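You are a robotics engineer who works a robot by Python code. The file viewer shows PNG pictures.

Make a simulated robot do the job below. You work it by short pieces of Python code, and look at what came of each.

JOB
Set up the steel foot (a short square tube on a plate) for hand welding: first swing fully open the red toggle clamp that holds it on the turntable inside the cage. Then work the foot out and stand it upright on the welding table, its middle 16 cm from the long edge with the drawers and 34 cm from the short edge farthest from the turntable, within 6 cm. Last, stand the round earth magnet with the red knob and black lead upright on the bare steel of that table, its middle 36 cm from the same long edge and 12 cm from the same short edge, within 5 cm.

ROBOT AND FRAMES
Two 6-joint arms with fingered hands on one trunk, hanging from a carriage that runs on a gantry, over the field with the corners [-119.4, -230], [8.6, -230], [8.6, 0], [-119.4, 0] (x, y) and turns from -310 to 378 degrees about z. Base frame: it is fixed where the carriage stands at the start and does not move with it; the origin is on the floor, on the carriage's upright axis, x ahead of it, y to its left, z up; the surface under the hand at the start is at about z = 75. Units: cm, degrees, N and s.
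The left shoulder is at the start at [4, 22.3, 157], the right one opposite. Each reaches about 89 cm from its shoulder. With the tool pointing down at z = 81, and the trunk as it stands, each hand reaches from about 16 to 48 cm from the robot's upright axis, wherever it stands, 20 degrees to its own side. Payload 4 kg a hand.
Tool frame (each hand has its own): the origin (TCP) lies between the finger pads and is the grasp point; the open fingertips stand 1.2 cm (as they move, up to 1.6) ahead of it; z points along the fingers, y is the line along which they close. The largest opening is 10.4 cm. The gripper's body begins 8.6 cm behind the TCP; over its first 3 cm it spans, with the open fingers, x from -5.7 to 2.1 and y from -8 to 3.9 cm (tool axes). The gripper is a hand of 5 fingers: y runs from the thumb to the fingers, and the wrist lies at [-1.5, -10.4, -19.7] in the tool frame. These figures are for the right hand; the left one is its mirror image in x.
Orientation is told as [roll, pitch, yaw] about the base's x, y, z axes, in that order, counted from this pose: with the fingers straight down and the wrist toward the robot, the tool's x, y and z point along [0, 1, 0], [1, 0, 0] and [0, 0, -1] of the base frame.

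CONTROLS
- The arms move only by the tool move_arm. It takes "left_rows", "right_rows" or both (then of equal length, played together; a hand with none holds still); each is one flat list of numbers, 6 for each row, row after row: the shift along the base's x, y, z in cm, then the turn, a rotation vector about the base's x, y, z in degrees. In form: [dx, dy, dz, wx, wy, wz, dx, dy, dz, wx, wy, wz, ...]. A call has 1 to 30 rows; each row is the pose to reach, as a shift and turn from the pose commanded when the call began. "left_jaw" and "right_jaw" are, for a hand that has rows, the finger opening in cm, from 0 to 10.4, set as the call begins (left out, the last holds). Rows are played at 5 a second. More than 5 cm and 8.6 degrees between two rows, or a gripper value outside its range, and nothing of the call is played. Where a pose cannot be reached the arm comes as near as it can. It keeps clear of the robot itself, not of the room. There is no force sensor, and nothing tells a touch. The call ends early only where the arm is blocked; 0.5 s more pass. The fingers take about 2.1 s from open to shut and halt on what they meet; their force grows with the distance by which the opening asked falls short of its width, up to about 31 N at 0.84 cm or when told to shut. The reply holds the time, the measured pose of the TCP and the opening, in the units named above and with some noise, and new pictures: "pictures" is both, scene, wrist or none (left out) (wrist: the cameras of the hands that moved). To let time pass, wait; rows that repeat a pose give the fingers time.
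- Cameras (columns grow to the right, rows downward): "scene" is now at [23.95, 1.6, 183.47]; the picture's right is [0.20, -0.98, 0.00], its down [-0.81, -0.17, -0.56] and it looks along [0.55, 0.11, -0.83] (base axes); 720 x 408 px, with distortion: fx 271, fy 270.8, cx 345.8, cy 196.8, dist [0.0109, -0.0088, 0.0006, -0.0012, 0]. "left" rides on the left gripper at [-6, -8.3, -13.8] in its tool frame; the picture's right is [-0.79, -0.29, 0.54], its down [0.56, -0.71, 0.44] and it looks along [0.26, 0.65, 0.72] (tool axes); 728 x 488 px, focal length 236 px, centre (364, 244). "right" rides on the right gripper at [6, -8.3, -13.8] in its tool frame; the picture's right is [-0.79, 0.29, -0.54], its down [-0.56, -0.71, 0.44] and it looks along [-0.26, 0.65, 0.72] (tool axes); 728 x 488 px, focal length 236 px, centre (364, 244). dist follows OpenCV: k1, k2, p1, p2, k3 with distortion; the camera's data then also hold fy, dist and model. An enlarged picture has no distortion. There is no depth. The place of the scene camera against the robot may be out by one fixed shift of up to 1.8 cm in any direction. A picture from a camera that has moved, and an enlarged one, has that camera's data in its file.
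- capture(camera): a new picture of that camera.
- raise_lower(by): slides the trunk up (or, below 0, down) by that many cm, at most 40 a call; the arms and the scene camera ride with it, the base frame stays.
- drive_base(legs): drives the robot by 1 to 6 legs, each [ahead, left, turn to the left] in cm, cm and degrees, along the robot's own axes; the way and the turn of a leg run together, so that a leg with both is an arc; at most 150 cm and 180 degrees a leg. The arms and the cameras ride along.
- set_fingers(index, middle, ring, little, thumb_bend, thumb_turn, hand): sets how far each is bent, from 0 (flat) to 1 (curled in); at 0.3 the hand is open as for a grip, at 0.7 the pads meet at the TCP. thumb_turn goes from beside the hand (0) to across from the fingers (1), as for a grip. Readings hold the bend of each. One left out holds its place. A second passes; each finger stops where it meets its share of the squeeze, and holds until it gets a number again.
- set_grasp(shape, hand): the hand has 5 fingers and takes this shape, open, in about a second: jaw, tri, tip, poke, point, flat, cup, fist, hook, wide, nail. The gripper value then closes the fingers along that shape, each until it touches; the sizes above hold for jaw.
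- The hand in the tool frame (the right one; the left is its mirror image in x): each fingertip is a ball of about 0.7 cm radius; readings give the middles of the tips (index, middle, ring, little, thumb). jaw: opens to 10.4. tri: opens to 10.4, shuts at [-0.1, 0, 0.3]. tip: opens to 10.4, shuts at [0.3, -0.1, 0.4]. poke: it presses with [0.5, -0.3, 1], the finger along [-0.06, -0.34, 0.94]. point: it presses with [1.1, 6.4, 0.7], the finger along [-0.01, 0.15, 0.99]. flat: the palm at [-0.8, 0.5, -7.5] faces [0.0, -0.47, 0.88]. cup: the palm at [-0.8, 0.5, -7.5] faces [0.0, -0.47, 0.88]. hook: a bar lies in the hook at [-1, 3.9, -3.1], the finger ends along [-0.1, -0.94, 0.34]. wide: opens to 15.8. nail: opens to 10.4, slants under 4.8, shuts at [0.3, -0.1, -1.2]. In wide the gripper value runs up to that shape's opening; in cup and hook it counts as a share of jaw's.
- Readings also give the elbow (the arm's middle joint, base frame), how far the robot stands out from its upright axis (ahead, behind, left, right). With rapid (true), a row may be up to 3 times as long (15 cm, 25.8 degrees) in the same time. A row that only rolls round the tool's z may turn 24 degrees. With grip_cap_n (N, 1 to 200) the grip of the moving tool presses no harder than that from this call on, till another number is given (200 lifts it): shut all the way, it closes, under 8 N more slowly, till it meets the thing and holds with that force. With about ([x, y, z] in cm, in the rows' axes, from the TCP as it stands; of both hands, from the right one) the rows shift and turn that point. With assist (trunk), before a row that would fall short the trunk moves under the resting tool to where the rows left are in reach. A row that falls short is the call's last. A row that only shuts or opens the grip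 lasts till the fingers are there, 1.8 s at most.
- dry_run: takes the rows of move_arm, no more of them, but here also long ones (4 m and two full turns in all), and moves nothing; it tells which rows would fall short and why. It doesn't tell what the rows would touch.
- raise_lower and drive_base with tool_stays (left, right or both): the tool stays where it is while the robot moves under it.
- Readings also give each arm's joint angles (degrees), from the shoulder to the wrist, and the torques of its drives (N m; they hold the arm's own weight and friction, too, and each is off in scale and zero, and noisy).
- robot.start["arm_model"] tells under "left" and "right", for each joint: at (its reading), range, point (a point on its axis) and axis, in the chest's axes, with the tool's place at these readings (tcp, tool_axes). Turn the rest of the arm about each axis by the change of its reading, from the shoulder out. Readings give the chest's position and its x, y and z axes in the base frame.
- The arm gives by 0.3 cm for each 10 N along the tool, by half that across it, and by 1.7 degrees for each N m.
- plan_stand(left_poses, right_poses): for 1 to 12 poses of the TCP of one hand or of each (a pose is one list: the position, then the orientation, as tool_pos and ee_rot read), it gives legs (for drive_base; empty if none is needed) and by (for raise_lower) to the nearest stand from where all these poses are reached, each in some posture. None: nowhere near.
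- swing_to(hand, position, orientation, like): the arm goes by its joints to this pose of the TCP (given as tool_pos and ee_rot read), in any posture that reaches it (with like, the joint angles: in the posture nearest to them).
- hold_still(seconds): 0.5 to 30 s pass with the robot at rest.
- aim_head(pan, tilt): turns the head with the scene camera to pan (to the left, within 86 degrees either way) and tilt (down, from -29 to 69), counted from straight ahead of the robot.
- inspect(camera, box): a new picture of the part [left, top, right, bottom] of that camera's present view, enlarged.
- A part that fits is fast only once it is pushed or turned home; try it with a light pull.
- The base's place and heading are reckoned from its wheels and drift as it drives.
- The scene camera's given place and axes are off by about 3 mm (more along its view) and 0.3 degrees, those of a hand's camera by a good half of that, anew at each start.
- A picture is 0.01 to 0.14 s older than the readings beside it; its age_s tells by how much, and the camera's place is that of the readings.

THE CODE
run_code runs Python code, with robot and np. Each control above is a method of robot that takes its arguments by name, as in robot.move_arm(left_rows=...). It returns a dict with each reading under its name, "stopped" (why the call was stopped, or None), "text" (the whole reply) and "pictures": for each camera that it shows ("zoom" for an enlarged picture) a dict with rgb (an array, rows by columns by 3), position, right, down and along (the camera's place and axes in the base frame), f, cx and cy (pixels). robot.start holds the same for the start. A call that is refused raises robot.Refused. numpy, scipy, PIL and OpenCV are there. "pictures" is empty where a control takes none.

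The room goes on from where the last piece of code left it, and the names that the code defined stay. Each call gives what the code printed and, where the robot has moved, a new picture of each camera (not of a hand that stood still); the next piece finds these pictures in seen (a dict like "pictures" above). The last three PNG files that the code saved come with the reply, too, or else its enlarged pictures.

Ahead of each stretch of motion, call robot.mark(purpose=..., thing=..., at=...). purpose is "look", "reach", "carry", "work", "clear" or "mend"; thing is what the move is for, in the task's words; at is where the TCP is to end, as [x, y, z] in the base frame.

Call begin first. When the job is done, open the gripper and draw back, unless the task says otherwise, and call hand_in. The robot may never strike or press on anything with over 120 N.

Request:
begin()

```text
The code runs in /workdir/runs/start0.
time: 0.0
left_tool_pos: [39.25, 48.29, 114.71]
left_ee_rot: [0.0, 0.1, 0.1]
left_opening: 10.35
left_shape: jaw
left_bend: [0.3, 0.3, 0.3, 0.3, 0.3, 0.98]
left_fingertips: [[-1.04, 5.81, 0.33], [1.02, 5.83, 0.34], [3.17, 5.92, 0.02], [5.52, 5.46, -1.79], [0.02, -5.89, 0.19]]
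left_joint angles: [-39.9, 75.4, 0.0, 114.3, 25.8, -30.2, 52.4]
left_joint torques: [5.79, 7.46, 0.74, 4.11, -0.69, 0.36, -0.01]
left_elbow: [0.36, 55.62, 148.34]
right_tool_pos: [59.59, 8.15, 98.0]
right_ee_rot: [0.0, -0.1, 0.0]
right_opening: 10.38
right_shape: jaw
right_bend: [0.3, 0.3, 0.3, 0.3, 0.3, 0.98]
right_fingertips: [[1.16, 5.77, 0.36], [-0.98, 5.93, 0.36], [-3.14, 5.82, -0.06], [-5.48, 5.56, -1.84], [0.01, -5.88, 0.22]]
right_joint angles: [45.4, -22.0, 0.0, 14.9, 135.4, 31.9, -136.7]
right_joint torques: [18.18, -5.23, 0.13, 7.44, 0.59, -1.02, -0.23]
right_elbow: [28.47, -9.43, 136.99]
trunk travel left (down, up): [-74.3, 5.7]
robot x, y, heading: [0.17, -0.19, 0.0]
stands out: [67.2, 9.4, 62.9, 29.5]
chest position: [-0.03, -0.08, 156.9]
chest axes: [[1.0, 0.0, 0.0], [0.0, 1.0, 0.0], [0.0, 0.0, 1.0]]
head pan, tilt: [11.5, 56.0]
at 0 s; pictures: scene, right, left
```

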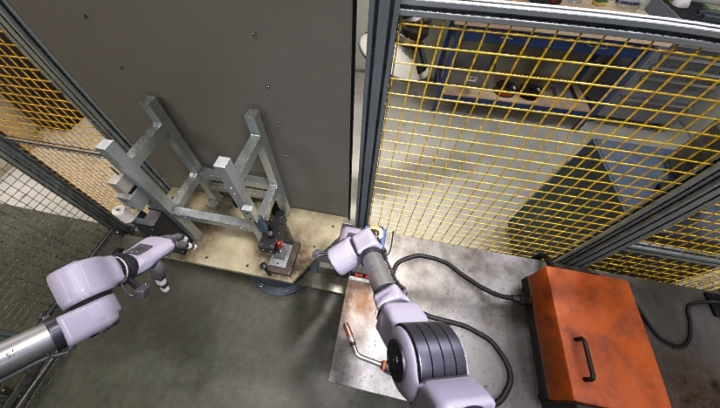

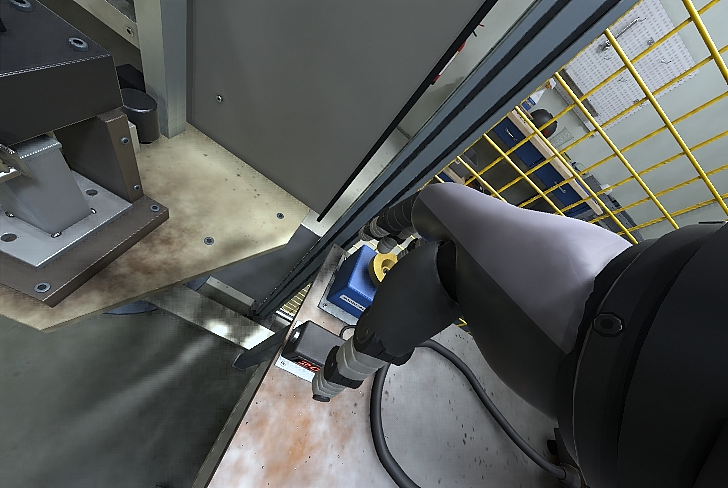

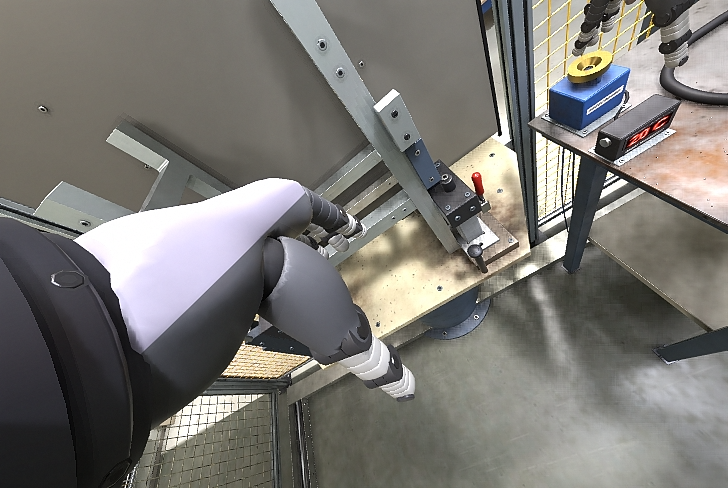

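```python
import json
from PIL import Image
print(robot.start.keys())
print(robot.start['arm_model'])
for k,p in robot.start['pictures'].items():
    print(k,{a:(b if a!='rgb' else b.shape) for a,b in p.items()})
z=robot.inspect(camera='scene',box=[220,190,340,300])
print(z['text'])
z=robot.inspect(camera='left',box=[400,130,560,290])
z=robot.inspect(camera='right',box=[0,0,240,320])
```

```text
dict_keys(['stopped', 'text', 'time', 'left_tool_pos', 'left_ee_rot', 'left_opening', 'left_shape', 'left_bend', 'left_fingertips', 'left_joint angles', 'left_joint torques', 'left_elbow', 'right_tool_pos', 'right_ee_rot', 'right_opening', 'right_shape', 'right_bend', 'right_fingertips', 'right_joint angles', 'right_joint torques', 'right_elbow', 'trunk travel left (down, up)', 'robot x, y, heading', 'stands out', 'chest position', 'chest axes', 'head pan, tilt', 'pictures', 'arm_model'])
{'left': {'at': [-39.94, 75.39, 0.0, 114.28, 25.77, -30.16, 52.37], 'range': [[-66.0, 170.0], [-23.0, 147.0], [0.0, 0.0], [2.0, 144.0], [-164.0, 164.0], [-115.0, 115.0], [-172.0, 172.0]], 'point': [[4.0, 15.23, 0.0], [4.0, 22.3, 0.0], [2.33, 32.29, -2.0], [0.75, 55.6, -8.6], [8.82, 54.34, -14.93], [28.86, 49.8, -22.57], [32.17, 49.8, -26.96]], 'axis': [[0.0, -1.0, 0.0], [0.7667, 0.0, -0.642], [0.0, 0.0, 0.0], [-0.6212, -0.2523, -0.7419], [-0.7655, 0.3978, 0.5057], [-0.6323, -0.6108, -0.4767], [-0.602, 0.0, 0.7985]], 'slides': [False, False, False, False, False, False, False], 'tcp': [39.3, 48.3, -42.29], 'tool_axes': [[-0.0002, 1.0, -0.0001], [1.0, 0.0002, 0.0002], [0.0002, -0.0001, -1.0]]}, 'right': {'at': [45.41, -22.02, 0.0, 14.86, 135.41, 31.9, -136.69], 'range': [[-66.0, 170.0], [-23.0, 147.0], [0.0, 0.0], [2.0, 144.0], [-164.0, 164.0], [-115.0, 115.0], [-172.0, 172.0]], 'point': [[4.0, -15.24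, 0.0], [4.0, -22.3, 0.0], [10.82, -18.43, -6.72], [28.84, -9.4, -20.24], [35.39, -5.52, -27.24], [49.14, 6.64, -39.2], [52.45, 6.64, -43.6]], 'axis': [[0.0, -1.0, 0.0], [-0.7021, 0.0, -0.7121], [0.0, 0.0, 0.0], [0.267, -0.9271, -0.2632], [0.8181, 0.3624, -0.4465], [-0.5477, 0.7277, -0.4129], [0.6019, 0.0, -0.7986]], 'slides': [False, False, False, False, False, False, False], 'tcp': [59.59, 8.14, -58.93], 'tool_axes': [[0.0001, 1.0, 0.0], [1.0, -0.0001, 0.0001], [0.0001, 0.0, -1.0]]}}
scene {'position': array([ 23.95,   1.6 , 183.47]), 'right': array([ 0.1993, -0.9799,  0.    ]), 'down': array([-0.8125, -0.1652, -0.5591]), 'along': array([ 0.5479,  0.1114, -0.8291]), 'f': 271.0, 'cx': 345.8, 'cy': 196.8, 'fy': 270.8, 'dist': array([ 0.0109, -0.0088,  0.0006, -0.0012,  0.    ]), 'model': 'radial', 'age_s': 0.075, 'rgb': (408, 720, 3)}
right {'position': array([ 51.34,  14.28, 112.01]), 'right': array([ 0.2897, -0.7877,  0.5437]), 'down': array([-0.7044, -0.5601, -0.4361]), 'along': array([ 0.648 , -0.2566, -0.7171]), 'f': 235.8, 'cx': 364.0, 'cy': 244.0, 'age_s': 0.09, 'rgb': (488, 728, 3)}
left {'position': array([ 30.99,  42.16, 128.43]), 'right': array([-0.2879, -0.7879, -0.5444]), 'down': array([-0.7049,  0.5592, -0.4364]), 'along': array([ 0.6483,  0.258 , -0.7163]), 'f': 235.8, 'cx': 364.0, 'cy': 244.0, 'age_s': 0.099, 'rgb': (488, 728, 3)}
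3.74 times; it has an f, cx and cy of its own
at 0 s; pictures: 002_zoom.png, 003_zoom.png, 004_zoom.png
```

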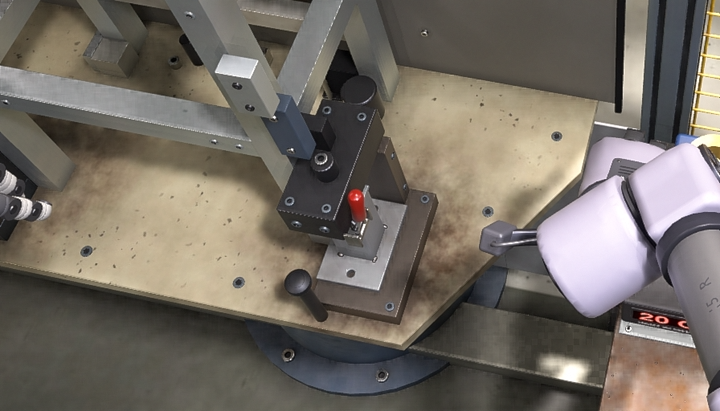

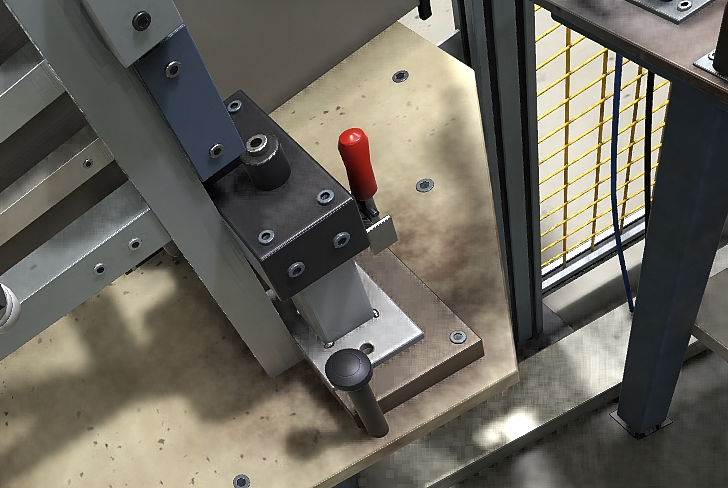

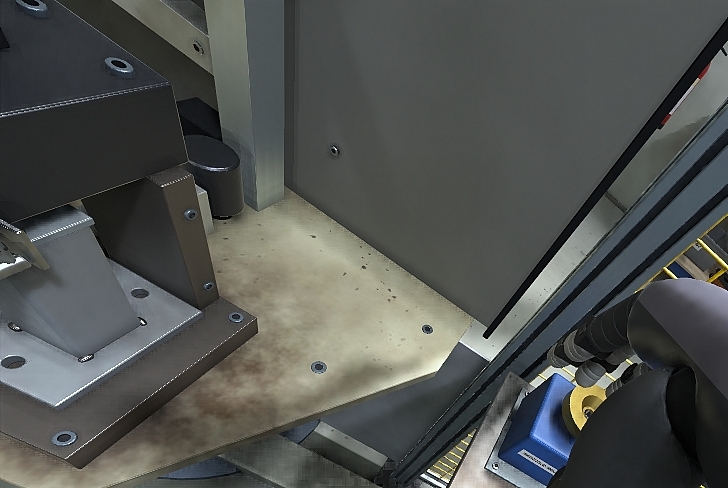

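```python
import cv2
def ray(p,u,v):
    if 'dist' in p and p.get('dist') is not None and np.any(np.array(p['dist'])!=0):
        K=np.array([[p['f'],0,p['cx']],[0,p.get('fy',p['f']),p['cy']],[0,0,1]])
        x,y=cv2.undistortPoints(np.array([[[u,v]]],float),K,np.array(p['dist'],float))[0,0]
    else:
        x=(u-p['cx'])/p['f']; y=(v-p['cy'])/p.get('fy',p['f'])
    d=np.array(p['along'])+x*np.array(p['right'])+y*np.array(p['down'])
    return np.array(p['position'],float),d/np.linalg.norm(d)
def onz(p,u,v,z):
    o,d=ray(p,u,v); return o+d*(z-o[2])/d[2]
def tri(*obs):
    A=np.zeros((3,3));b=np.zeros(3);R=[]
    for p,u,v in obs:
        o,d=ray(p,u,v);M=np.eye(3)-np.outer(d,d);A+=M;b+=M@o;R.append((o,d))
    X=np.linalg.solve(A,b)
    return X.round(2),[round(float(np.linalg.norm(np.cross(X-o,d))),2) for o,d in R]
def proj(p,X):
    X=np.array(X,float)-p['position']
    x,y,z=X@p['right'],X@p['down'],X@p['along']
    x/=z;y/=z
    if p.get('dist') is not None:
        k1,k2,p1,p2,k3=p['dist'];r2=x*x+y*y;s=1+k1*r2+k2*r2*r2+k3*r2**3
        x,y=x*s+2*p1*x*y+p2*(r2+2*x*x),y*s+p1*(r2+2*y*y)+2*p2*x*y
    return np.array([p['cx']+p['f']*x,p['cy']+p.get('fy',p['f'])*y])
def zoom(cam,box):
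    return robot.inspect(camera=cam,box=box)['pictures']['zoom']
S0=robot.start['pictures']
zs=zoom('scene',[240,215,320,285]); zl=zoom('left',[430,155,540,280]); zr=zoom('right',[0,120,130,280])
for z in (zs,zl,zr): print({a:(b if a!='rgb' else b.shape) for a,b in z.items()})
```

```text
{'position': array([ 23.95,   1.6 , 183.47]), 'right': array([ 0.1993, -0.9799,  0.    ]), 'down': array([-0.8125, -0.1652, -0.5591]), 'along': array([ 0.5479,  0.1114, -0.8291]), 'f': 1593.6, 'cx': 745.7, 'cy': -106.7, 'age_s': 0.075, 'rgb': (411, 720, 3)}
{'position': array([ 30.99,  42.16, 128.43]), 'right': array([-0.2879, -0.7879, -0.5444]), 'down': array([-0.7049,  0.5592, -0.4364]), 'along': array([ 0.6483,  0.258 , -0.7163]), 'f': 920.7, 'cx': -108.4, 'cy': 347.5, 'age_s': 0.099, 'rgb': (488, 728, 3)}
{'position': array([ 51.34,  14.28, 112.01]), 'right': array([ 0.2897, -0.7877,  0.5437]), 'down': array([-0.7044, -0.5601, -0.4361]), 'along': array([ 0.648 , -0.2566, -0.7171]), 'f': 719.3, 'cx': 1110.2, 'cy': 378.2, 'age_s': 0.09, 'rgb': (488, 728, 3)}
at 0 s; pictures: 005_zoom.png, 006_zoom.png, 007_zoom.png
```

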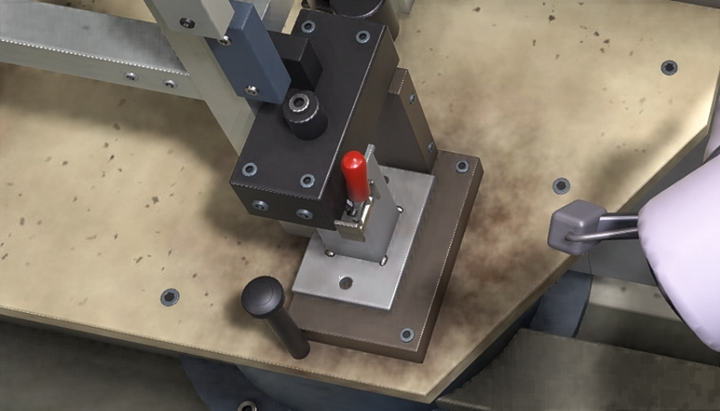

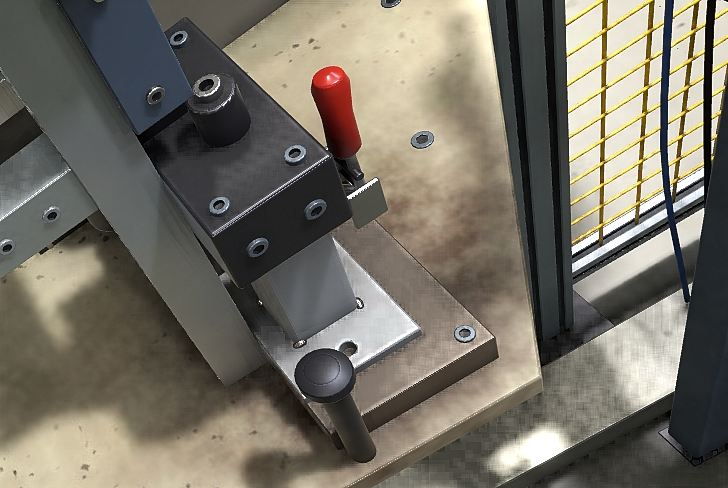

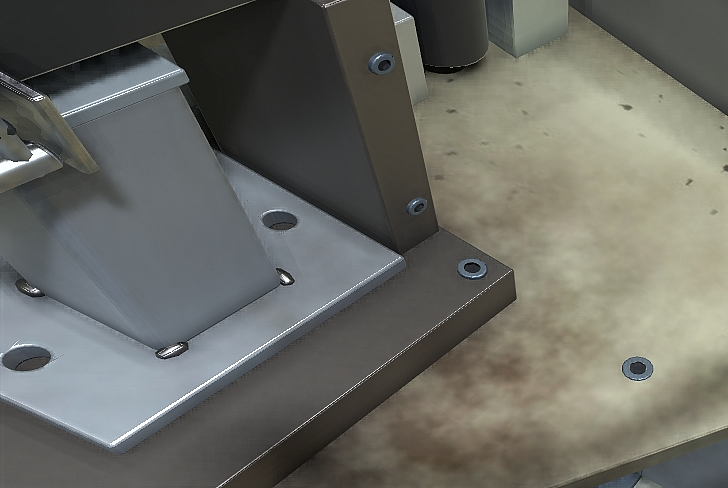

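```python
R0=S0['right'];L0=S0['left'];C0=S0['scene']
print('screw FR',tri((zs,407,335),(zl,464,334),(R0,42.5,287.5)), tri((zl,464,334),(R0,42.5,287.5)))
print('screw BR',tri((zs,461,166),(zr,472,268)))
print('plate corner FR',tri((zs,389,308),(zl,421,333),(zr,113,447)),tri((zl,421,333),(zr,113,447)))
print('plate corner BR',tri((zs,433,176),(zr,403,259)))
print('hole near',tri((zs,346,283),(zl,348,348),(zr,26,357)),tri((zl,348,348),(zr,26,357)))
print('hole far',tri((zs,385,179),(zr,279,220)))
print('handle top',tri((zs,353,160),(zl,329,77)))
print('handle bottom',tri((zs,357,198),(zl,345,150)))
print('knob top',tri((zs,260,296),(zl,324,372)))
print('knob bottom',tri((zs,300,352),(zl,363,453)))
print('tack FR',tri((zs,383,260),(zl,360,303),(zr,172,350)))
print('tack FL',tri((zs,330,254),(zl,299,343),(zr,29,287)))
print('tack BR',tri((zs,399,209),(zr,285,277)))
print('block screw FR',tri((zs,307,181),(zl,295,154)))
print('block screw FL',tri((zs,249,170),(zl,219,205)))
print('block screw BR',tri((zs,363,36),(R0,78,44)))
print('block screw BL',tri((zs,308,27),(zl,178,38)))
print('block corner FR',tri((zs,338,202),(zl,330,155)))
print('block corner FL',tri((zs,231,183),(zl,212,236)))
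print('block side screws',tri((zs,304,214),(zl,316,209)),tri((zs,260,206),(zl,257,247)))
print('table screw',tri((zs,561,186),(zl,422,140),(zr,637,368)))
```

```text
screw FR (array([54.13, 30.62, 77.64]), [0.42, 0.13, 0.36]) (array([54.22, 30.42, 77.39]), [0.13, 0.13])
screw BR (array([68.48, 32.41, 73.13]), [0.01, 0.01])
plate corner FR (array([55.41, 32.25, 77.99]), [0.48, 0.16, 0.34]) (array([55.44, 32.03, 77.72]), [0.05, 0.05])
plate corner BR (array([66.85, 33.93, 74.07]), [0.07, 0.07])
hole near (array([56.52, 35.6 , 78.37]), [0.45, 0.17, 0.35]) (array([56.6 , 35.38, 78.19]), [0.12, 0.12])
hole far (array([64.99, 36.63, 76.14]), [0.19, 0.19])
handle top (array([57.69, 31.88, 97.22]), [0.19, 0.19])
handle bottom (array([57.05, 32.3 , 93.22]), [0.06, 0.06])
knob top (array([51.84, 38.11, 87.14]), [0.09, 0.09])
knob bottom (array([51.87, 38.12, 76.49]), [0.01, 0.01])
tack FR (array([58.5 , 33.58, 78.45]), [0.49, 0.16, 0.37])
tack FL (array([58.3 , 37.4 , 78.37]), [0.43, 0.2, 0.35])
tack BR (array([63.38, 35.17, 75.27]), [0.12, 0.12])
block screw FR (array([56.37, 34.53, 95.99]), [0.17, 0.17])
block screw FL (array([56.3 , 38.07, 96.13]), [0.18, 0.18])
block screw BR (array([67.48, 35.44, 93.86]), [0.02, 0.02])
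block screw BL (array([63.65, 35.82, 99.45]), [1.2, 1.2])
block corner FR (array([56.35, 33.08, 94.24]), [0.09, 0.09])
block corner FL (array([55.49, 39.01, 95.68]), [0.16, 0.16])
block side screws (array([55.23, 34.9 , 93.55]), [0.17, 0.17]) (array([55.2 , 37.66, 93.59]), [0.14, 0.14])
table screw (array([67.46, 23.85, 75.38]), [0.32, 0.04, 0.32])
at 0 s; pictures: none, as the robot has not moved
```

```python
from scipy.optimize import least_squares
pts={
'screwFR':[(zs,407,335),(zl,464,334),(R0,42.5,287.5)],
'screwBR':[(zs,461,166),(zr,472,268)],
'cFR':[(zs,389,308),(zl,421,333),(zr,113,447)],
'cBR':[(zs,433,176),(zr,403,259)],
'holeN':[(zs,346,283),(zl,348,348),(zr,26,357)],
'holeF':[(zs,385,179),(zr,279,220)],
'htop':[(zs,353,160),(zl,329,77)],
'hbot':[(zs,357,198),(zl,345,150)],
'knobT':[(zs,260,296),(zl,324,372)],
'knobB':[(zs,300,352),(zl,363,453)],
'tackFR':[(zs,383,260),(zl,360,303),(zr,172,350)],
'tackFL':[(zs,330,254),(zl,299,343),(zr,29,287)],
'tackBR':[(zs,399,209),(zr,285,277)],
'bsFR':[(zs,307,181),(zl,295,154)],
'bsFL':[(zs,249,170),(zl,219,205)],
'bsBR':[(zs,363,36),(R0,78,44)],
'bsBL':[(zs,308,27),(zl,178,38)],
'bcFL':[(zs,231,183),(zl,212,236)],
'bside1':[(zs,304,214),(zl,316,209)],
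'bside2':[(zs,260,206),(zl,257,247)],
'tscrew':[(zs,561,186),(zl,422,140),(zr,637,368)],
'tscrew2':[(zs,669,67),(L0,488,169),(R0,279.5,216)],
'standS1':[(zs,413,98),(zr,381,63)],
'standS2':[(zs,431,147),(zr,416,206)],
}
def shifted(p,s):
    q=dict(p);q['position']=np.array(p['position'])+s;return q
def res(s,keys):
    r=[]
    for k in keys:
        obs=[(shifted(p,s) if p is zs else p,u,v) for p,u,v in pts[k]]
        A=np.zeros((3,3));b=np.zeros(3);RR=[]
        for p,u,v in obs:
            o,d=ray(p,u,v);M=np.eye(3)-np.outer(d,d);A+=M;b+=M@o;RR.append((o,M))
        X=np.linalg.solve(A,b)
        for o,M in RR:r+=list(M@(X-o))
    return np.array(r+list(0.05*np.array(s)))
keys=[k for k in pts if k not in('bsBL','tscrew2')]
sol=least_squares(res,[0,0,0],args=(keys,),loss='soft_l1',f_scale=0.1);print(sol.x,np.abs(sol.fun).max())
SH=sol.x
for k in pts: print(k,tri(*[(shifted(p,SH) if p is zs else p,u,v) for p,u,v in pts[k]]))
```

```text
[ 0.35232609 -0.30531682 -1.1319155 ] 0.15785834682075905
screwFR (array([54.2 , 30.45, 77.41]), [0.05, 0.12, 0.14])
screwBR (array([67.02, 30.86, 76.44]), [0.02, 0.02])
cFR (array([55.48, 32.07, 77.78]), [0.15, 0.03, 0.12])
cBR (array([65.66, 32.45, 76.94]), [0.04, 0.04])
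holeN (array([56.58, 35.4 , 78.2 ]), [0.05, 0.12, 0.13])
holeF (array([64.1 , 35.24, 78.36]), [0.15, 0.15])
htop (array([58.08, 31.57, 96.49]), [0.02, 0.02])
hbot (array([57.47, 32.01, 92.39]), [0.12, 0.12])
knobT (array([52.36, 37.94, 85.83]), [0.03, 0.03])
knobB (array([52.4 , 37.98, 74.97]), [0.08, 0.08])
tackFR (array([58.57, 33.4 , 78.26]), [0.1, 0.07, 0.14])
tackFL (array([58.35, 37.2 , 78.22]), [0.06, 0.19, 0.14])
tackBR (array([62.53, 33.79, 77.64]), [0.05, 0.05])
bsFR (array([56.8 , 34.25, 95.15]), [0.03, 0.03])
bsFL (array([56.78, 37.85, 95.2 ]), [0.05, 0.05])
bsBR (array([66.78, 34.4 , 94.75]), [0.1, 0.1])
bsBL (array([64.02, 35.54, 98.79]), [0.92, 0.92])
bcFL (array([55.99, 38.81, 94.68]), [0.06, 0.06])
bside1 (array([55.68, 34.63, 92.6 ]), [0.01, 0.01])
bside2 (array([55.69, 37.44, 92.57]), [0.06, 0.06])
tscrew (array([67.6 , 23.69, 75.04]), [0.05, 0.13, 0.11])
tscrew2 (array([81.73, 19.  , 68.88]), [0.24, 0.8, 0.89])
standS1 (array([66.72, 32.46, 87.12]), [0.06, 0.06])
standS2 (array([66.74, 32.51, 79.5 ]), [0.04, 0.04])
at 0 s; pictures: none, as the robot has not moved
```

```python
def fix(p):
    return shifted(p,SH)
robot.mark(purpose='look',thing='welding table and earth magnet',at=[59.6,8.2,98])
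r=robot.aim_head(pan=-50,tilt=50)
print(r['text'])
S1=r['pictures']['scene']
print({a:(b if a!='rgb' else b.shape) for a,b in S1.items()})
```

```text
time: 1.7
left_tool_pos: [39.25, 48.29, 114.71]
left_ee_rot: [0.0, 0.1, 0.1]
left_opening: 10.35
left_shape: jaw
left_bend: [0.3, 0.3, 0.3, 0.3, 0.3, 0.98]
left_fingertips: [[-1.04, 5.81, 0.33], [1.02, 5.83, 0.34], [3.17, 5.92, 0.02], [5.52, 5.46, -1.79], [0.02, -5.89, 0.19]]
left_joint angles: [-39.9, 75.4, 0.0, 114.3, 25.8, -30.2, 52.4]
left_joint torques: [6.64, 7.42, 1.22, 3.98, -0.73, 0.32, 0.0]
left_elbow: [0.36, 55.62, 148.34]
right_tool_pos: [59.59, 8.15, 98.0]
right_ee_rot: [0.0, -0.1, 0.0]
right_opening: 10.38
right_shape: jaw
right_bend: [0.3, 0.3, 0.3, 0.3, 0.3, 0.98]
right_fingertips: [[1.16, 5.77, 0.36], [-0.98, 5.93, 0.36], [-3.14, 5.82, -0.06], [-5.48, 5.56, -1.84], [0.01, -5.88, 0.22]]
right_joint angles: [45.4, -22.0, 0.0, 14.9, 135.4, 31.9, -136.7]
right_joint torques: [18.14, -5.24, 0.28, 7.36, 0.62, -1.02, -0.23]
right_elbow: [28.47, -9.43, 136.99]
trunk travel left (down, up): [-74.3, 5.7]
robot x, y, heading: [0.17, -0.19, 0.0]
stands out: [67.2, 9.4, 62.9, 29.5]
chest position: [-0.03, -0.08, 156.9]
chest axes: [[1.0, 0.0, 0.0], [0.0, 1.0, 0.0], [0.0, 0.0, 1.0]]
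head pan, tilt: [-49.9, 50.0]
{'position': array([ 21.7 ,  -6.79, 184.36]), 'right': array([-0.765 , -0.6441,  0.    ]), 'down': array([-0.4936,  0.5862, -0.6425]), 'along': array([ 0.4138, -0.4915, -0.7663]), 'f': 271.0, 'cx': 345.8, 'cy': 196.8, 'fy': 270.8, 'dist': array([ 0.0109, -0.0088,  0.0006, -0.0012,  0.    ]), 'model': 'radial', 'age_s': 0.092, 'rgb': (408, 720, 3)}
at 2 s; pictures: scene
```

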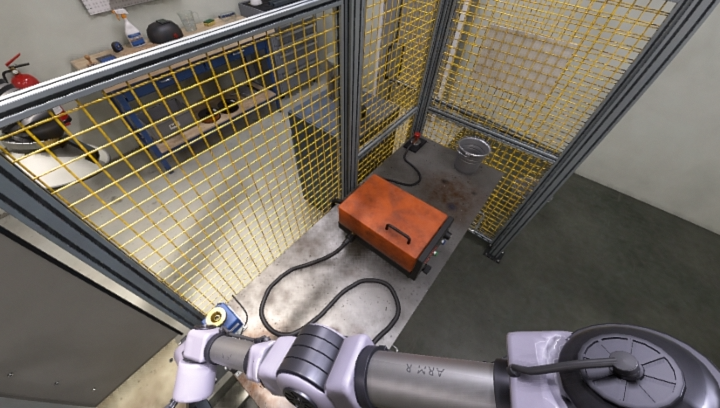

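```python
z1=zoom('scene',[370,110,520,230]); z2=zoom('scene',[390,120,450,170]); z3=zoom('scene',[180,160,480,400])
```

```text
at 2 s; pictures: 010_zoom.png, 011_zoom.png, 012_zoom.png
```

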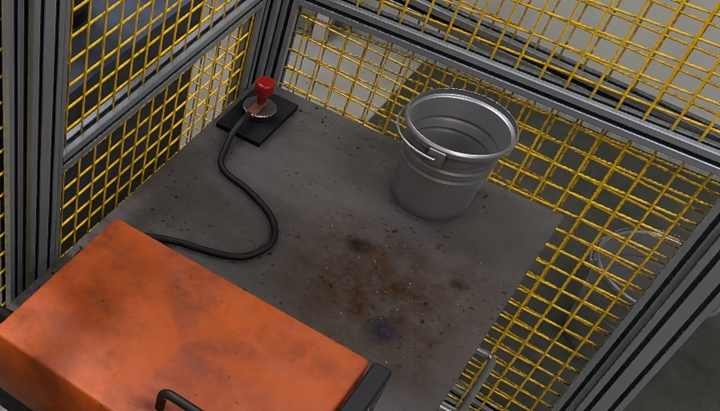

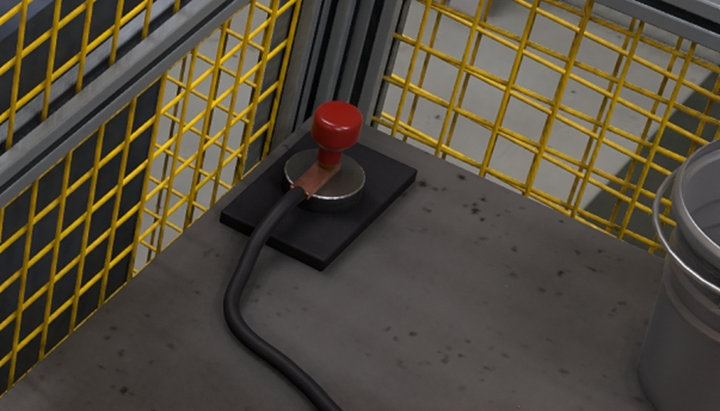

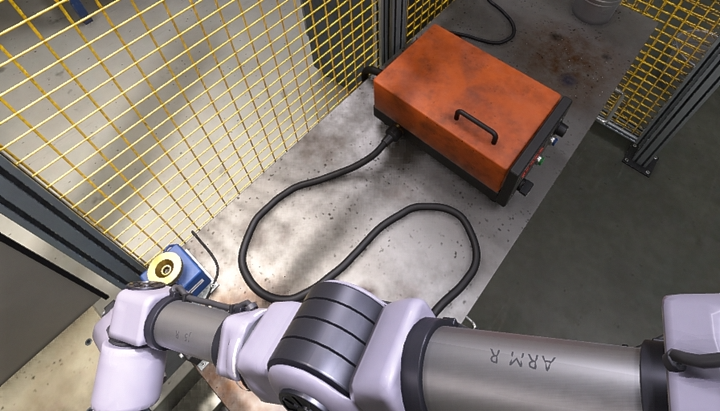

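```python
zl2=zoom('left',[510,20,728,230]); zr2=zoom('right',[180,220,420,488])
def crop(p,box,sc,name):
    im=Image.fromarray(p['rgb']).crop(box); im=im.resize((int(im.width*sc),int(im.height*sc)),Image.LANCZOS); im.save(name)
crop(C0,(300,200,480,408),4,'a.png')
Image.fromarray(zl2['rgb']).save('b.png');Image.fromarray(zr2['rgb']).save('c.png')
```

```text
at 2 s; pictures: a.png, b.png, c.png
```

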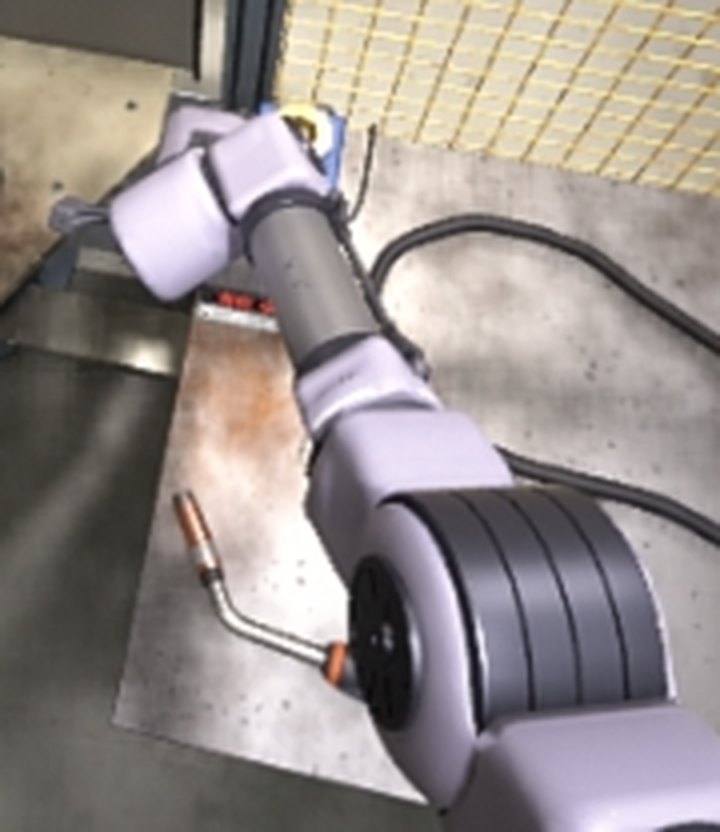

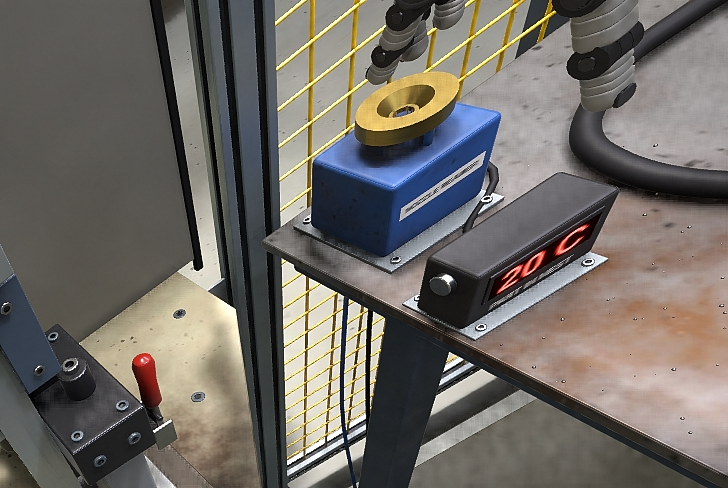

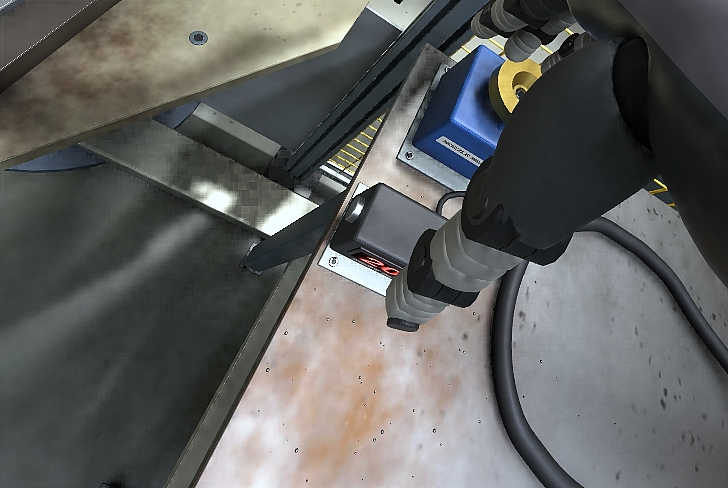

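```python
print('corner',tri((zl2,264,241),(zr2,425,43)))
print('screw',tri((zl2,395,260),(zr2,409,156)),tri((zl2,481,327),(zr2,333,261)))
for zt in (75,):
    print('near corner',onz(fix(C0),300+112/4,200+722/4,zt))
    print('near edge',onz(fix(C0),300+420/4,200+802/4,zt))
    print('far near corner',onz(fix(z1),563,214,zt))
    print('far edge',onz(fix(z1),290,95,zt),onz(fix(z1),390,137,zt))
    print('long edge',onz(fix(z1),445,400,zt),onz(fix(z3),470,315,zt))
    print('back edge',onz(fix(z1),120,205,zt),onz(fix(z3),210,222,zt))
    print('pad',[onz(fix(z2),u,v,zt+1).round(1) for u,v in[(221,210),(323,262),(416,169)]])
    print('mag',onz(fix(z2),325,178,zt+3))
    print('can',onz(fix(z1),435,195,zt))
    print('welder',[onz(fix(z3),u,v,zt).round(1) for u,v in[(503,205),(375,115)]])
```

```text
corner (array([79.99,  7.11, 75.3 ]), [0.09, 0.09])
screw (array([67.74,  3.66, 75.85]), [0.11, 0.11]) (array([57.59,  5.56, 75.55]), [0.03, 0.03])
near corner [23.08268048  6.93435133 75.        ]
near edge [ 22.82481491 -18.17193491  75.        ]
far near corner [  23.74144749 -147.72652146   75.        ]
far edge [  73.76097581 -146.47352688   75.        ] [  54.1756176  -147.36949066   75.        ]
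long edge [  23.2675216  -100.35490824   75.        ] [ 22.95091529 -35.29531508  75.        ]
back edge [  80.7281356  -102.50146134   75.        ] [ 80.82324394 -12.3209965   75.        ]
pad [array([  79.5, -130. ,   76. ]), array([  70.7, -129.7,   76. ]), array([  70.8, -143.6,   76. ])]
mag [  74.5306945  -135.79076513   78.        ]
can [  41.75507722 -138.43478464   75.        ]
welder [array([ 30.1, -60.5,  75. ]), array([ 70.8, -60.1,  75. ])]
at 2 s; pictures: none, as the robot has not moved
```

```python
zl3=zoom('left',[440,165,530,235]); zr3=zoom('right',[0,110,110,190])
crop(zl3,(250,20,560,420),2,'a.png')
crop(zs,(290,120,440,290),5,'b.png')
Image.fromarray(zr3['rgb']).save('c.png')
```

```text
at 2 s; pictures: a.png, b.png, c.png
```

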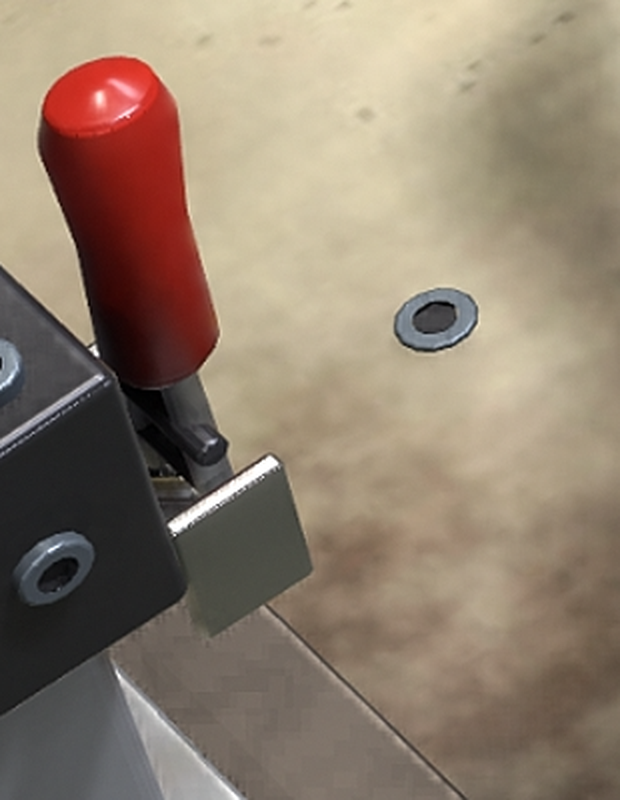

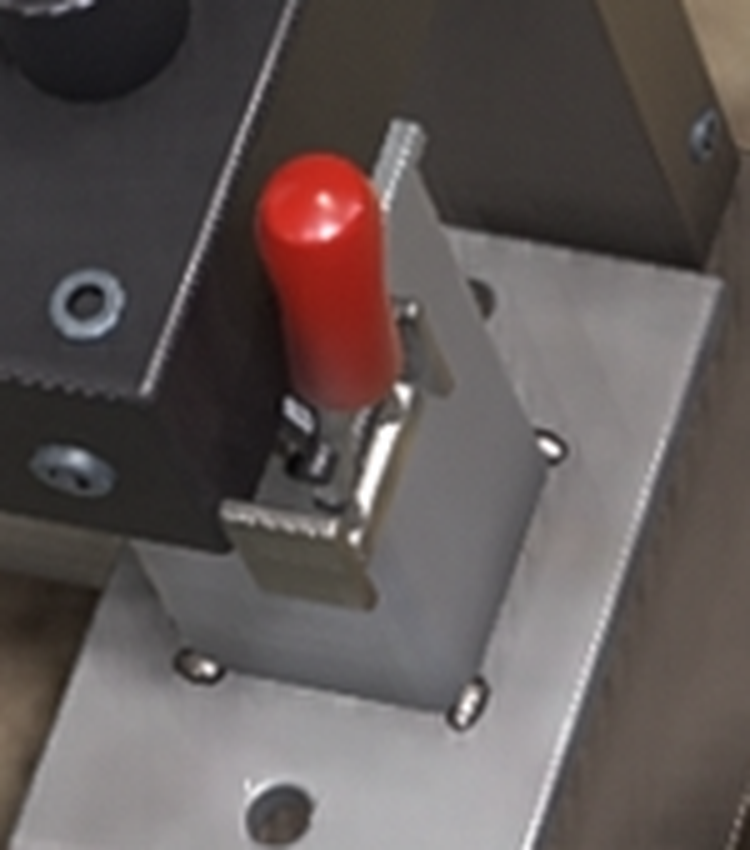

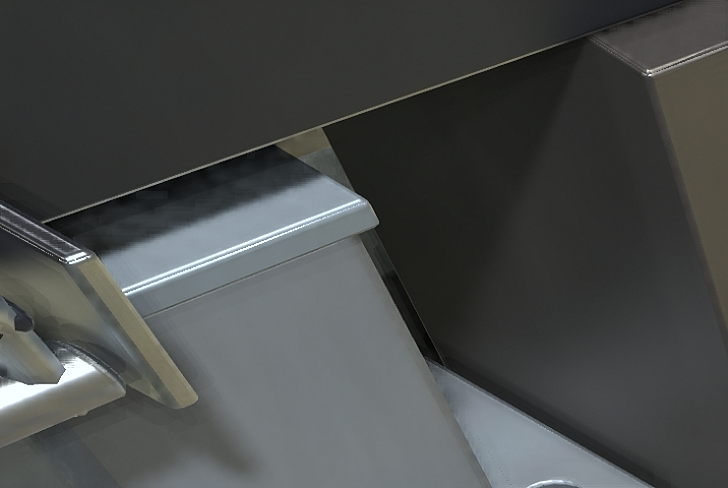

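```python
ZS=fix(zs)
print('far plate top',tri((ZS,372.4,181),(zr3,88,257)))
print('far plate bot',tri((ZS,380,199),(zr3,197,402)))
print('near TR',tri((ZS,360,225.4),(zl3,387.5,248.5)))
print('near BR',tri((ZS,365,241),(zl3,406.5,304)))
print('near TL',tri((ZS,335,222),(zl3,335,282.5)))
print('cap BR',tri((ZS,373,144.4),(zr3,365,200)))
print('handle top',tri((ZS,290+322/5,120+197/5),(zl3,250+103/2,20+97/2)))
print('handle bot front',tri((ZS,290+345/5,120+407/5),(zl3,250+165/2,20+385/2)))
print('pin',tri((ZS,290+312/5,120+462/5),(zl3,250+208/2,20+445/2)))
print('stand top corner',tri((ZS,406,69),(zr3,650,75)))
print('block bottom FR',tri((ZS,335,230),(zl3,250+187/2,20+597/2)))
print('block top FR',tri((ZS,290+148/5,120+392/5),(zl3,250+108/2,20+377/2)))
```

```text
far plate top (array([59.06, 31.84, 90.99]), [0.06, 0.06])
far plate bot (array([59.  , 31.81, 88.55]), [0.01, 0.01])
near TR (array([56.22, 31.63, 91.13]), [0.06, 0.06])
near BR (array([56.03, 31.68, 88.95]), [0.01, 0.01])
near TL (array([56.04, 33.09, 91.41]), [0.07, 0.07])
cap BR (array([62.51, 33.55, 88.29]), [0.06, 0.06])
handle top (array([58.18, 31.54, 96.36]), [0.01, 0.01])
handle bot front (array([57.52, 32.03, 91.75]), [0.13, 0.13])
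pin (array([56.72, 32.18, 91.53]), [0.01, 0.01])
stand top corner (array([66.99, 33.13, 89.01]), [0.85, 0.85])
block bottom FR (array([55.89, 33.29, 90.22]), [0.01, 0.01])
block top FR (array([56.02, 33.27, 94.77]), [0.0, 0.0])
at 2 s; pictures: none, as the robot has not moved
```

```python
from scipy.spatial.transform import Rotation as Rot
AM=robot.start['arm_model']
T0=np.array([[0,1,0],[1,0,0],[0,0,-1]],float).T  # columns tool axes
def Rrpy(rpy): return Rot.from_euler('xyz',rpy,degrees=True).as_matrix()@T0
def rpy_of(R): return Rot.from_matrix(R@T0.T).as_euler('xyz',degrees=True)
def fk(hand,q,full=False):
    m=AM[hand];R=np.eye(3);t=np.zeros(3);P=[]
    for i in range(7):
        a=np.array(m['axis'][i]);p=np.array(m['point'][i])
        P.append(R@p+t)
        if np.linalg.norm(a)<0.5: continue
        Ri=Rot.from_rotvec(a/np.linalg.norm(a)*np.radians(q[i]-m['at'][i])).as_matrix()
        t=R@(p-Ri@p)+t;R=R@Ri
    tcp=R@np.array(m['tcp'])+t;TR=R@np.array(m['tool_axes']).T
    return (tcp,TR,np.array(P)) if full else (tcp,TR)
IDX=[0,1,3,4,5,6]
def ik(hand,pos,R,base,q0):
    # base=(x,y,heading,chest z)
    Rb=Rot.from_euler('z',base[2],degrees=True).as_matrix();c=np.array([base[0],base[1],base[3]])
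    pl=Rb.T@(np.array(pos)-c);Rl=Rb.T@R
    rg=np.array(AM[hand]['range'])[IDX]
    def f(x):
        q=np.zeros(7);q[IDX]=x;t,TR=fk(hand,q)
        return np.r_[t-pl,20*Rot.from_matrix(TR@Rl.T).as_rotvec()]
    s=least_squares(f,np.clip(np.array(q0)[IDX],rg[:,0]+.01,rg[:,1]-.01),bounds=(rg[:,0],rg[:,1]))
    q=np.zeros(7);q[IDX]=s.x
    P=fk(hand,q,True)[2]@Rb.T+c
    return q.round(1),round(float(np.linalg.norm(s.fun)),2),P.round(1)
poses=[[58,31.6,95.5,20,0,0],[58,27,91,80,0,0],[60.4,35.3,85,85,0,0],[60.4,22,86,85,0,0]]
print(robot.plan_stand(right_poses=poses))
qr=robot.start['right_joint angles']
for base in [(0,0,30,145),(5,0,40,145),(5,0,30,140),(8,0,45,140),(0,0,15,135)]:
    print(base)
    q=qr
    for p in poses:
        q,e,P=ik('right',p[:3],Rrpy(p[3:]),base,q);print('  ',q,e,P[3],P[5])
```

```text
{'stopped': None, 'text': 'legs: [[0.0, 0.0, 30.0]]\nby: -50.0', 'legs': [[0.0, 0.0, 30.0]], 'by': -50.0, 'pictures': {}}
(0, 0, 30, 145)
   [  29.4  -14.1    0.    60.3  157.1   50.2 -132.5] 0.0 [ 26.9  -0.6 117.4] [ 47.6  23.4 113.5]
   [ 30.2  -0.2   0.   24.1 138.  -34.4 -62.9] 0.0 [ 31.8  -7.2 116.8] [47.5  7.3 93. ]
   [ 34.4  -5.6   0.   22.4 130.9 -20.4 -57.9] 8.15 [ 31.8  -3.5 118.4] [46.7 13.4 95.5]
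   [ 30.    4.2   0.   19.  140.3 -38.  -61.5] 3.59 [ 33.   -9.6 116.8] [48.1  2.  91. ]
(5, 0, 40, 145)
   [  16.7   -9.3    0.    81.7  158.    59.  -129.2] 0.0 [ 28.5  -2.1 113.3] [ 47.6  23.4 113.5]
   [  6.9   4.    0.   61.9 135.  -19.2 -50.5] 0.0 [ 29.4 -11.8 111.3] [47.5  7.3 93. ]
   [ 30.3   0.4   0.   15.8 157.7 -33.4 -77.8] 4.68 [ 37.9  -1.9 116.8] [48.5 14.3 91.5]
   [ 23.5   9.2   0.   15.1 157.9 -50.3 -71.4] 0.62 [ 38.4  -8.2 115.1] [49.7  2.2 87.1]
(5, 0, 30, 140)
   [  20.5  -20.8    0.    80.4  153.3   60.6 -138.6] 0.0 [ 25.7   0.3 110.9] [ 47.6  23.4 113.5]
   [  7.5  -9.2   0.   73.7  81.2 -19.8  -9.4] 0.0 [ 23.3  -8.8 106.7] [47.5  7.3 93. ]
   [ 33.2  -6.9   0.   19.  144.5 -30.2 -71.6] 3.37 [ 35.9  -3.1 113.1] [48.7 14.5 89.6]
   [ 16.3   2.5   0.   44.8 134.5 -34.3 -52.1] 0.0 [ 31.2 -12.3 107.9] [49.9  2.2 86.2]
(8, 0, 45, 140)
   [ 66.3 -13.3   0.    2.  137.6  64.5 -95.4] 12.91 [ 43.5  15.2 129.3] [ 52.4  40.6 111.9]
   [ 30.1   7.2   0.    2.  164.  -67.  -79.1] 7.34 [ 43.6  -2.  112. ] [51.1  8.4 82.9]
   [ 23.2   2.4   0.   25.9 164.  -37.7 -78.8] 0.35 [ 39.2  -2.4 109.6] [50.2 15.3 85.6]
   [ -0.7  12.5   0.   61.7 161.8 -27.9 -64.7] 0.0 [ 33.7 -16.4 106.4] [49.9  2.2 86.2]
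(0, 0, 15, 135)
   [  68.6  -23.     0.     2.   164.    37.5 -131.5] 4.37 [ 35.7   0.4 126.3] [ 53.4  23.4 113.3]
   [ 48.9 -11.4   0.    2.  130.2 -40.4 -64.7] 2.1 [ 34.3  -6.8 115.1] [49.1  7.6 90.5]
   [ 39.2 -19.    0.   23.6 110.1 -19.6 -45.9] 5.5 [ 28.9  -3.8 111.7] [46.8 13.9 91.5]
   [ 36.9  -7.3   0.   21.7 120.5 -38.3 -50. ] 0.45 [ 30.7 -10.4 109.5] [49.6  2.2 86.8]
at 2 s; pictures: scene
```

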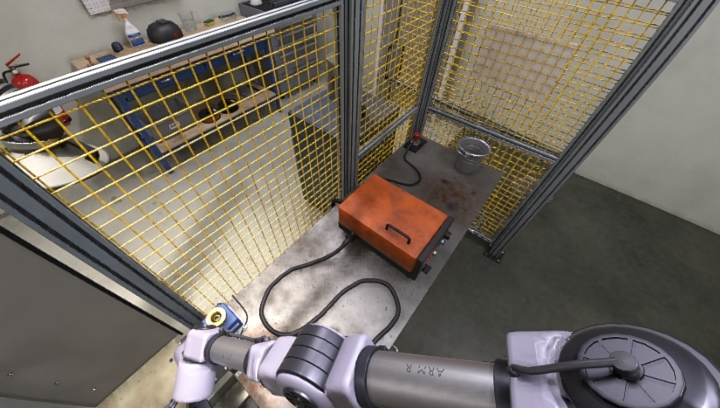

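```python
robot.mark(purpose='look',thing='room beside the turntable',at=[59.6,8.2,98])
r=robot.aim_head(pan=55,tilt=55)
S2=r['pictures']['scene']
print({a:(b if a!='rgb' else b.shape) for a,b in S2.items()})
z4=zoom('scene',[440,150,600,300])
```

```text
{'position': array([ 20.75,   6.73, 183.62]), 'right': array([ 0.8181, -0.5751,  0.    ]), 'down': array([-0.4708, -0.6698, -0.5742]), 'along': array([ 0.3302,  0.4697, -0.8187]), 'f': 271.0, 'cx': 345.8, 'cy': 196.8, 'fy': 270.8, 'dist': array([ 0.0109, -0.0088,  0.0006, -0.0012,  0.    ]), 'model': 'radial', 'age_s': 0.074, 'rgb': (408, 720, 3)}
at 4 s; pictures: scene, 020_zoom.png
```

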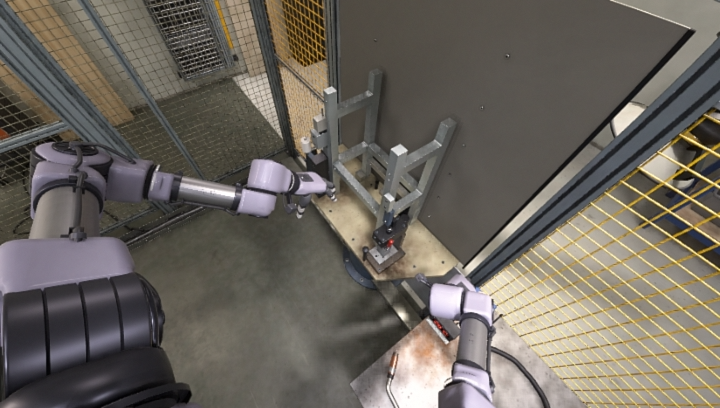

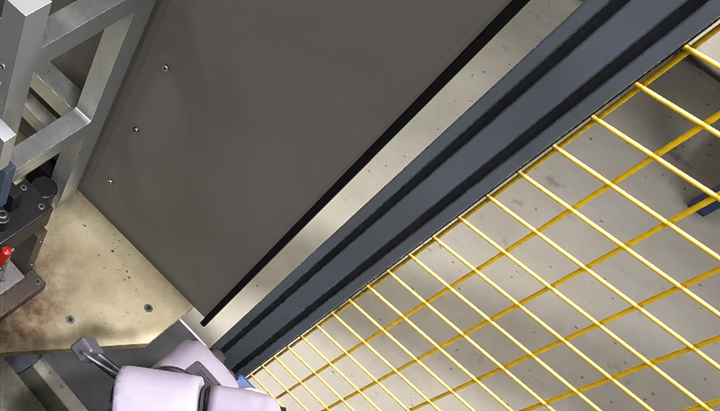

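```python
F2=fix(S2);F0=fix(C0)
print('door floor',onz(F2,128,245,0),onz(F2,275,158,0))
print('post1 top',tri((F0,222,161),(F2,399,149)),'post2 top',tri((F0,104,145),(F2,330,90)),'post3',tri((F0,251,113),(F2,449,122)))
z5=zoom('scene',[345,195,425,280])
best=[]
poses=[[58,31.6,95.5,20,0,0],[58,29,94,50,0,0],[58,27,91,75,0,0],[60.4,35.3,85,80,0,0],[60.4,22,86,80,0,0]]
for bx in (0,5,8):
  for h in (25,30,35,40,50):
    for cz in (135,127,120):
        q=qr;E=0;qs=[]
        for p in poses:
            q,e,P=ik('right',p[:3],Rrpy(p[3:]),(bx,0,h,cz),q);E=max(E,e);qs.append(q)
        if E<0.1: print(bx,h,cz,[list(map(int,q[IDX])) for q in qs])
```

```text
door floor [-59.46282567 167.19661232   0.        ] [ 66.75035736 183.72164127   0.        ]
post1 top (array([ 63.07,  41.12, 130.25]), [0.14, 0.14]) post2 top (array([ 60.7 ,  71.29, 132.38]), [0.0, 0.0]) post3 (array([ 79.01,  39.12, 133.02]), [0.06, 0.06])
at 4 s; pictures: 022_zoom.png
```

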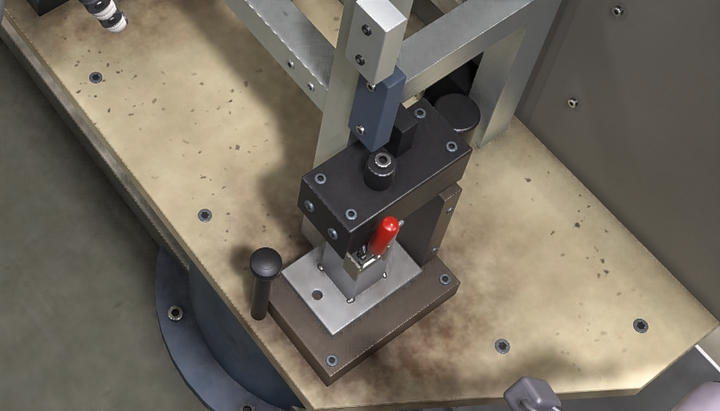

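```python
rng=np.random.default_rng(0)
def ikall(hand,pos,R,base,n=14):
    rg=np.array(AM[hand]['range']);out=[]
    for i in range(n):
        q0=rg[:,0]+(rg[:,1]-rg[:,0])*rng.random(7);q0[0]=20;q0[1]=0;q0[3]=60
        q,e,P=ik(hand,pos,R,base,q0)
        if e<0.1 and not any(np.abs(q-o).max()<3 for o in out): out.append(q)
    return out
import time;t=time.time()
for base in [(5,0,35,130),(8,0,45,130),(5,0,30,120)]:
    print(base)
    for p in poses:
        print('  ',p,[list(map(int,q[IDX])) for q in ikall('right',p[:3],Rrpy(p[3:]),base,8)])
print(time.time()-t)
```

```text
(5, 0, 35, 130)
   [58, 31.6, 95.5, 20, 0, 0] [[22, -18, 97, 154, 78, -141]]
   [58, 29, 94, 50, 0, 0] []
   [58, 27, 91, 75, 0, 0] [[1, -15, 98, 27, -28, 37]]
   [60.4, 35.3, 85, 80, 0, 0] [[17, -14, 48, -40, 16, 106], [15, -13, 69, 62, -13, 7]]
   [60.4, 22, 86, 80, 0, 0] [[0, -2, 91, 59, -20, 21], [1, -1, 69, -60, 19, 138]]
(8, 0, 45, 130)
   [58, 31.6, 95.5, 20, 0, 0] [[17, -10, 109, 157, 86, -135]]
   [58, 29, 94, 50, 0, 0] [[1, -21, 110, -13, -52, 53]]
   [58, 27, 91, 75, 0, 0] [[-8, -10, 106, 16, -22, 53]]
   [60.4, 35.3, 85, 80, 0, 0] [[5, -10, 81, 41, -7, 31], [6, -11, 65, -29, 9, 101]]
   [60.4, 22, 86, 80, 0, 0] [[-10, 2, 100, 46, -10, 39], [-9, 1, 82, -40, 11, 124]]
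(5, 0, 30, 120)
   [58, 31.6, 95.5, 20, 0, 0] []
   [58, 29, 94, 50, 0, 0] []
   [58, 27, 91, 75, 0, 0] [[6, -5, 97, -142, 33, -141]]
   [60.4, 35.3, 85, 80, 0, 0] [[15, -15, 63, -99, 15, 165]]
   [60.4, 22, 86, 80, 0, 0] [[2, -11, 104, 35, -35, 38]]
8.028294324874878
at 4 s; pictures: none, as the robot has not moved
```

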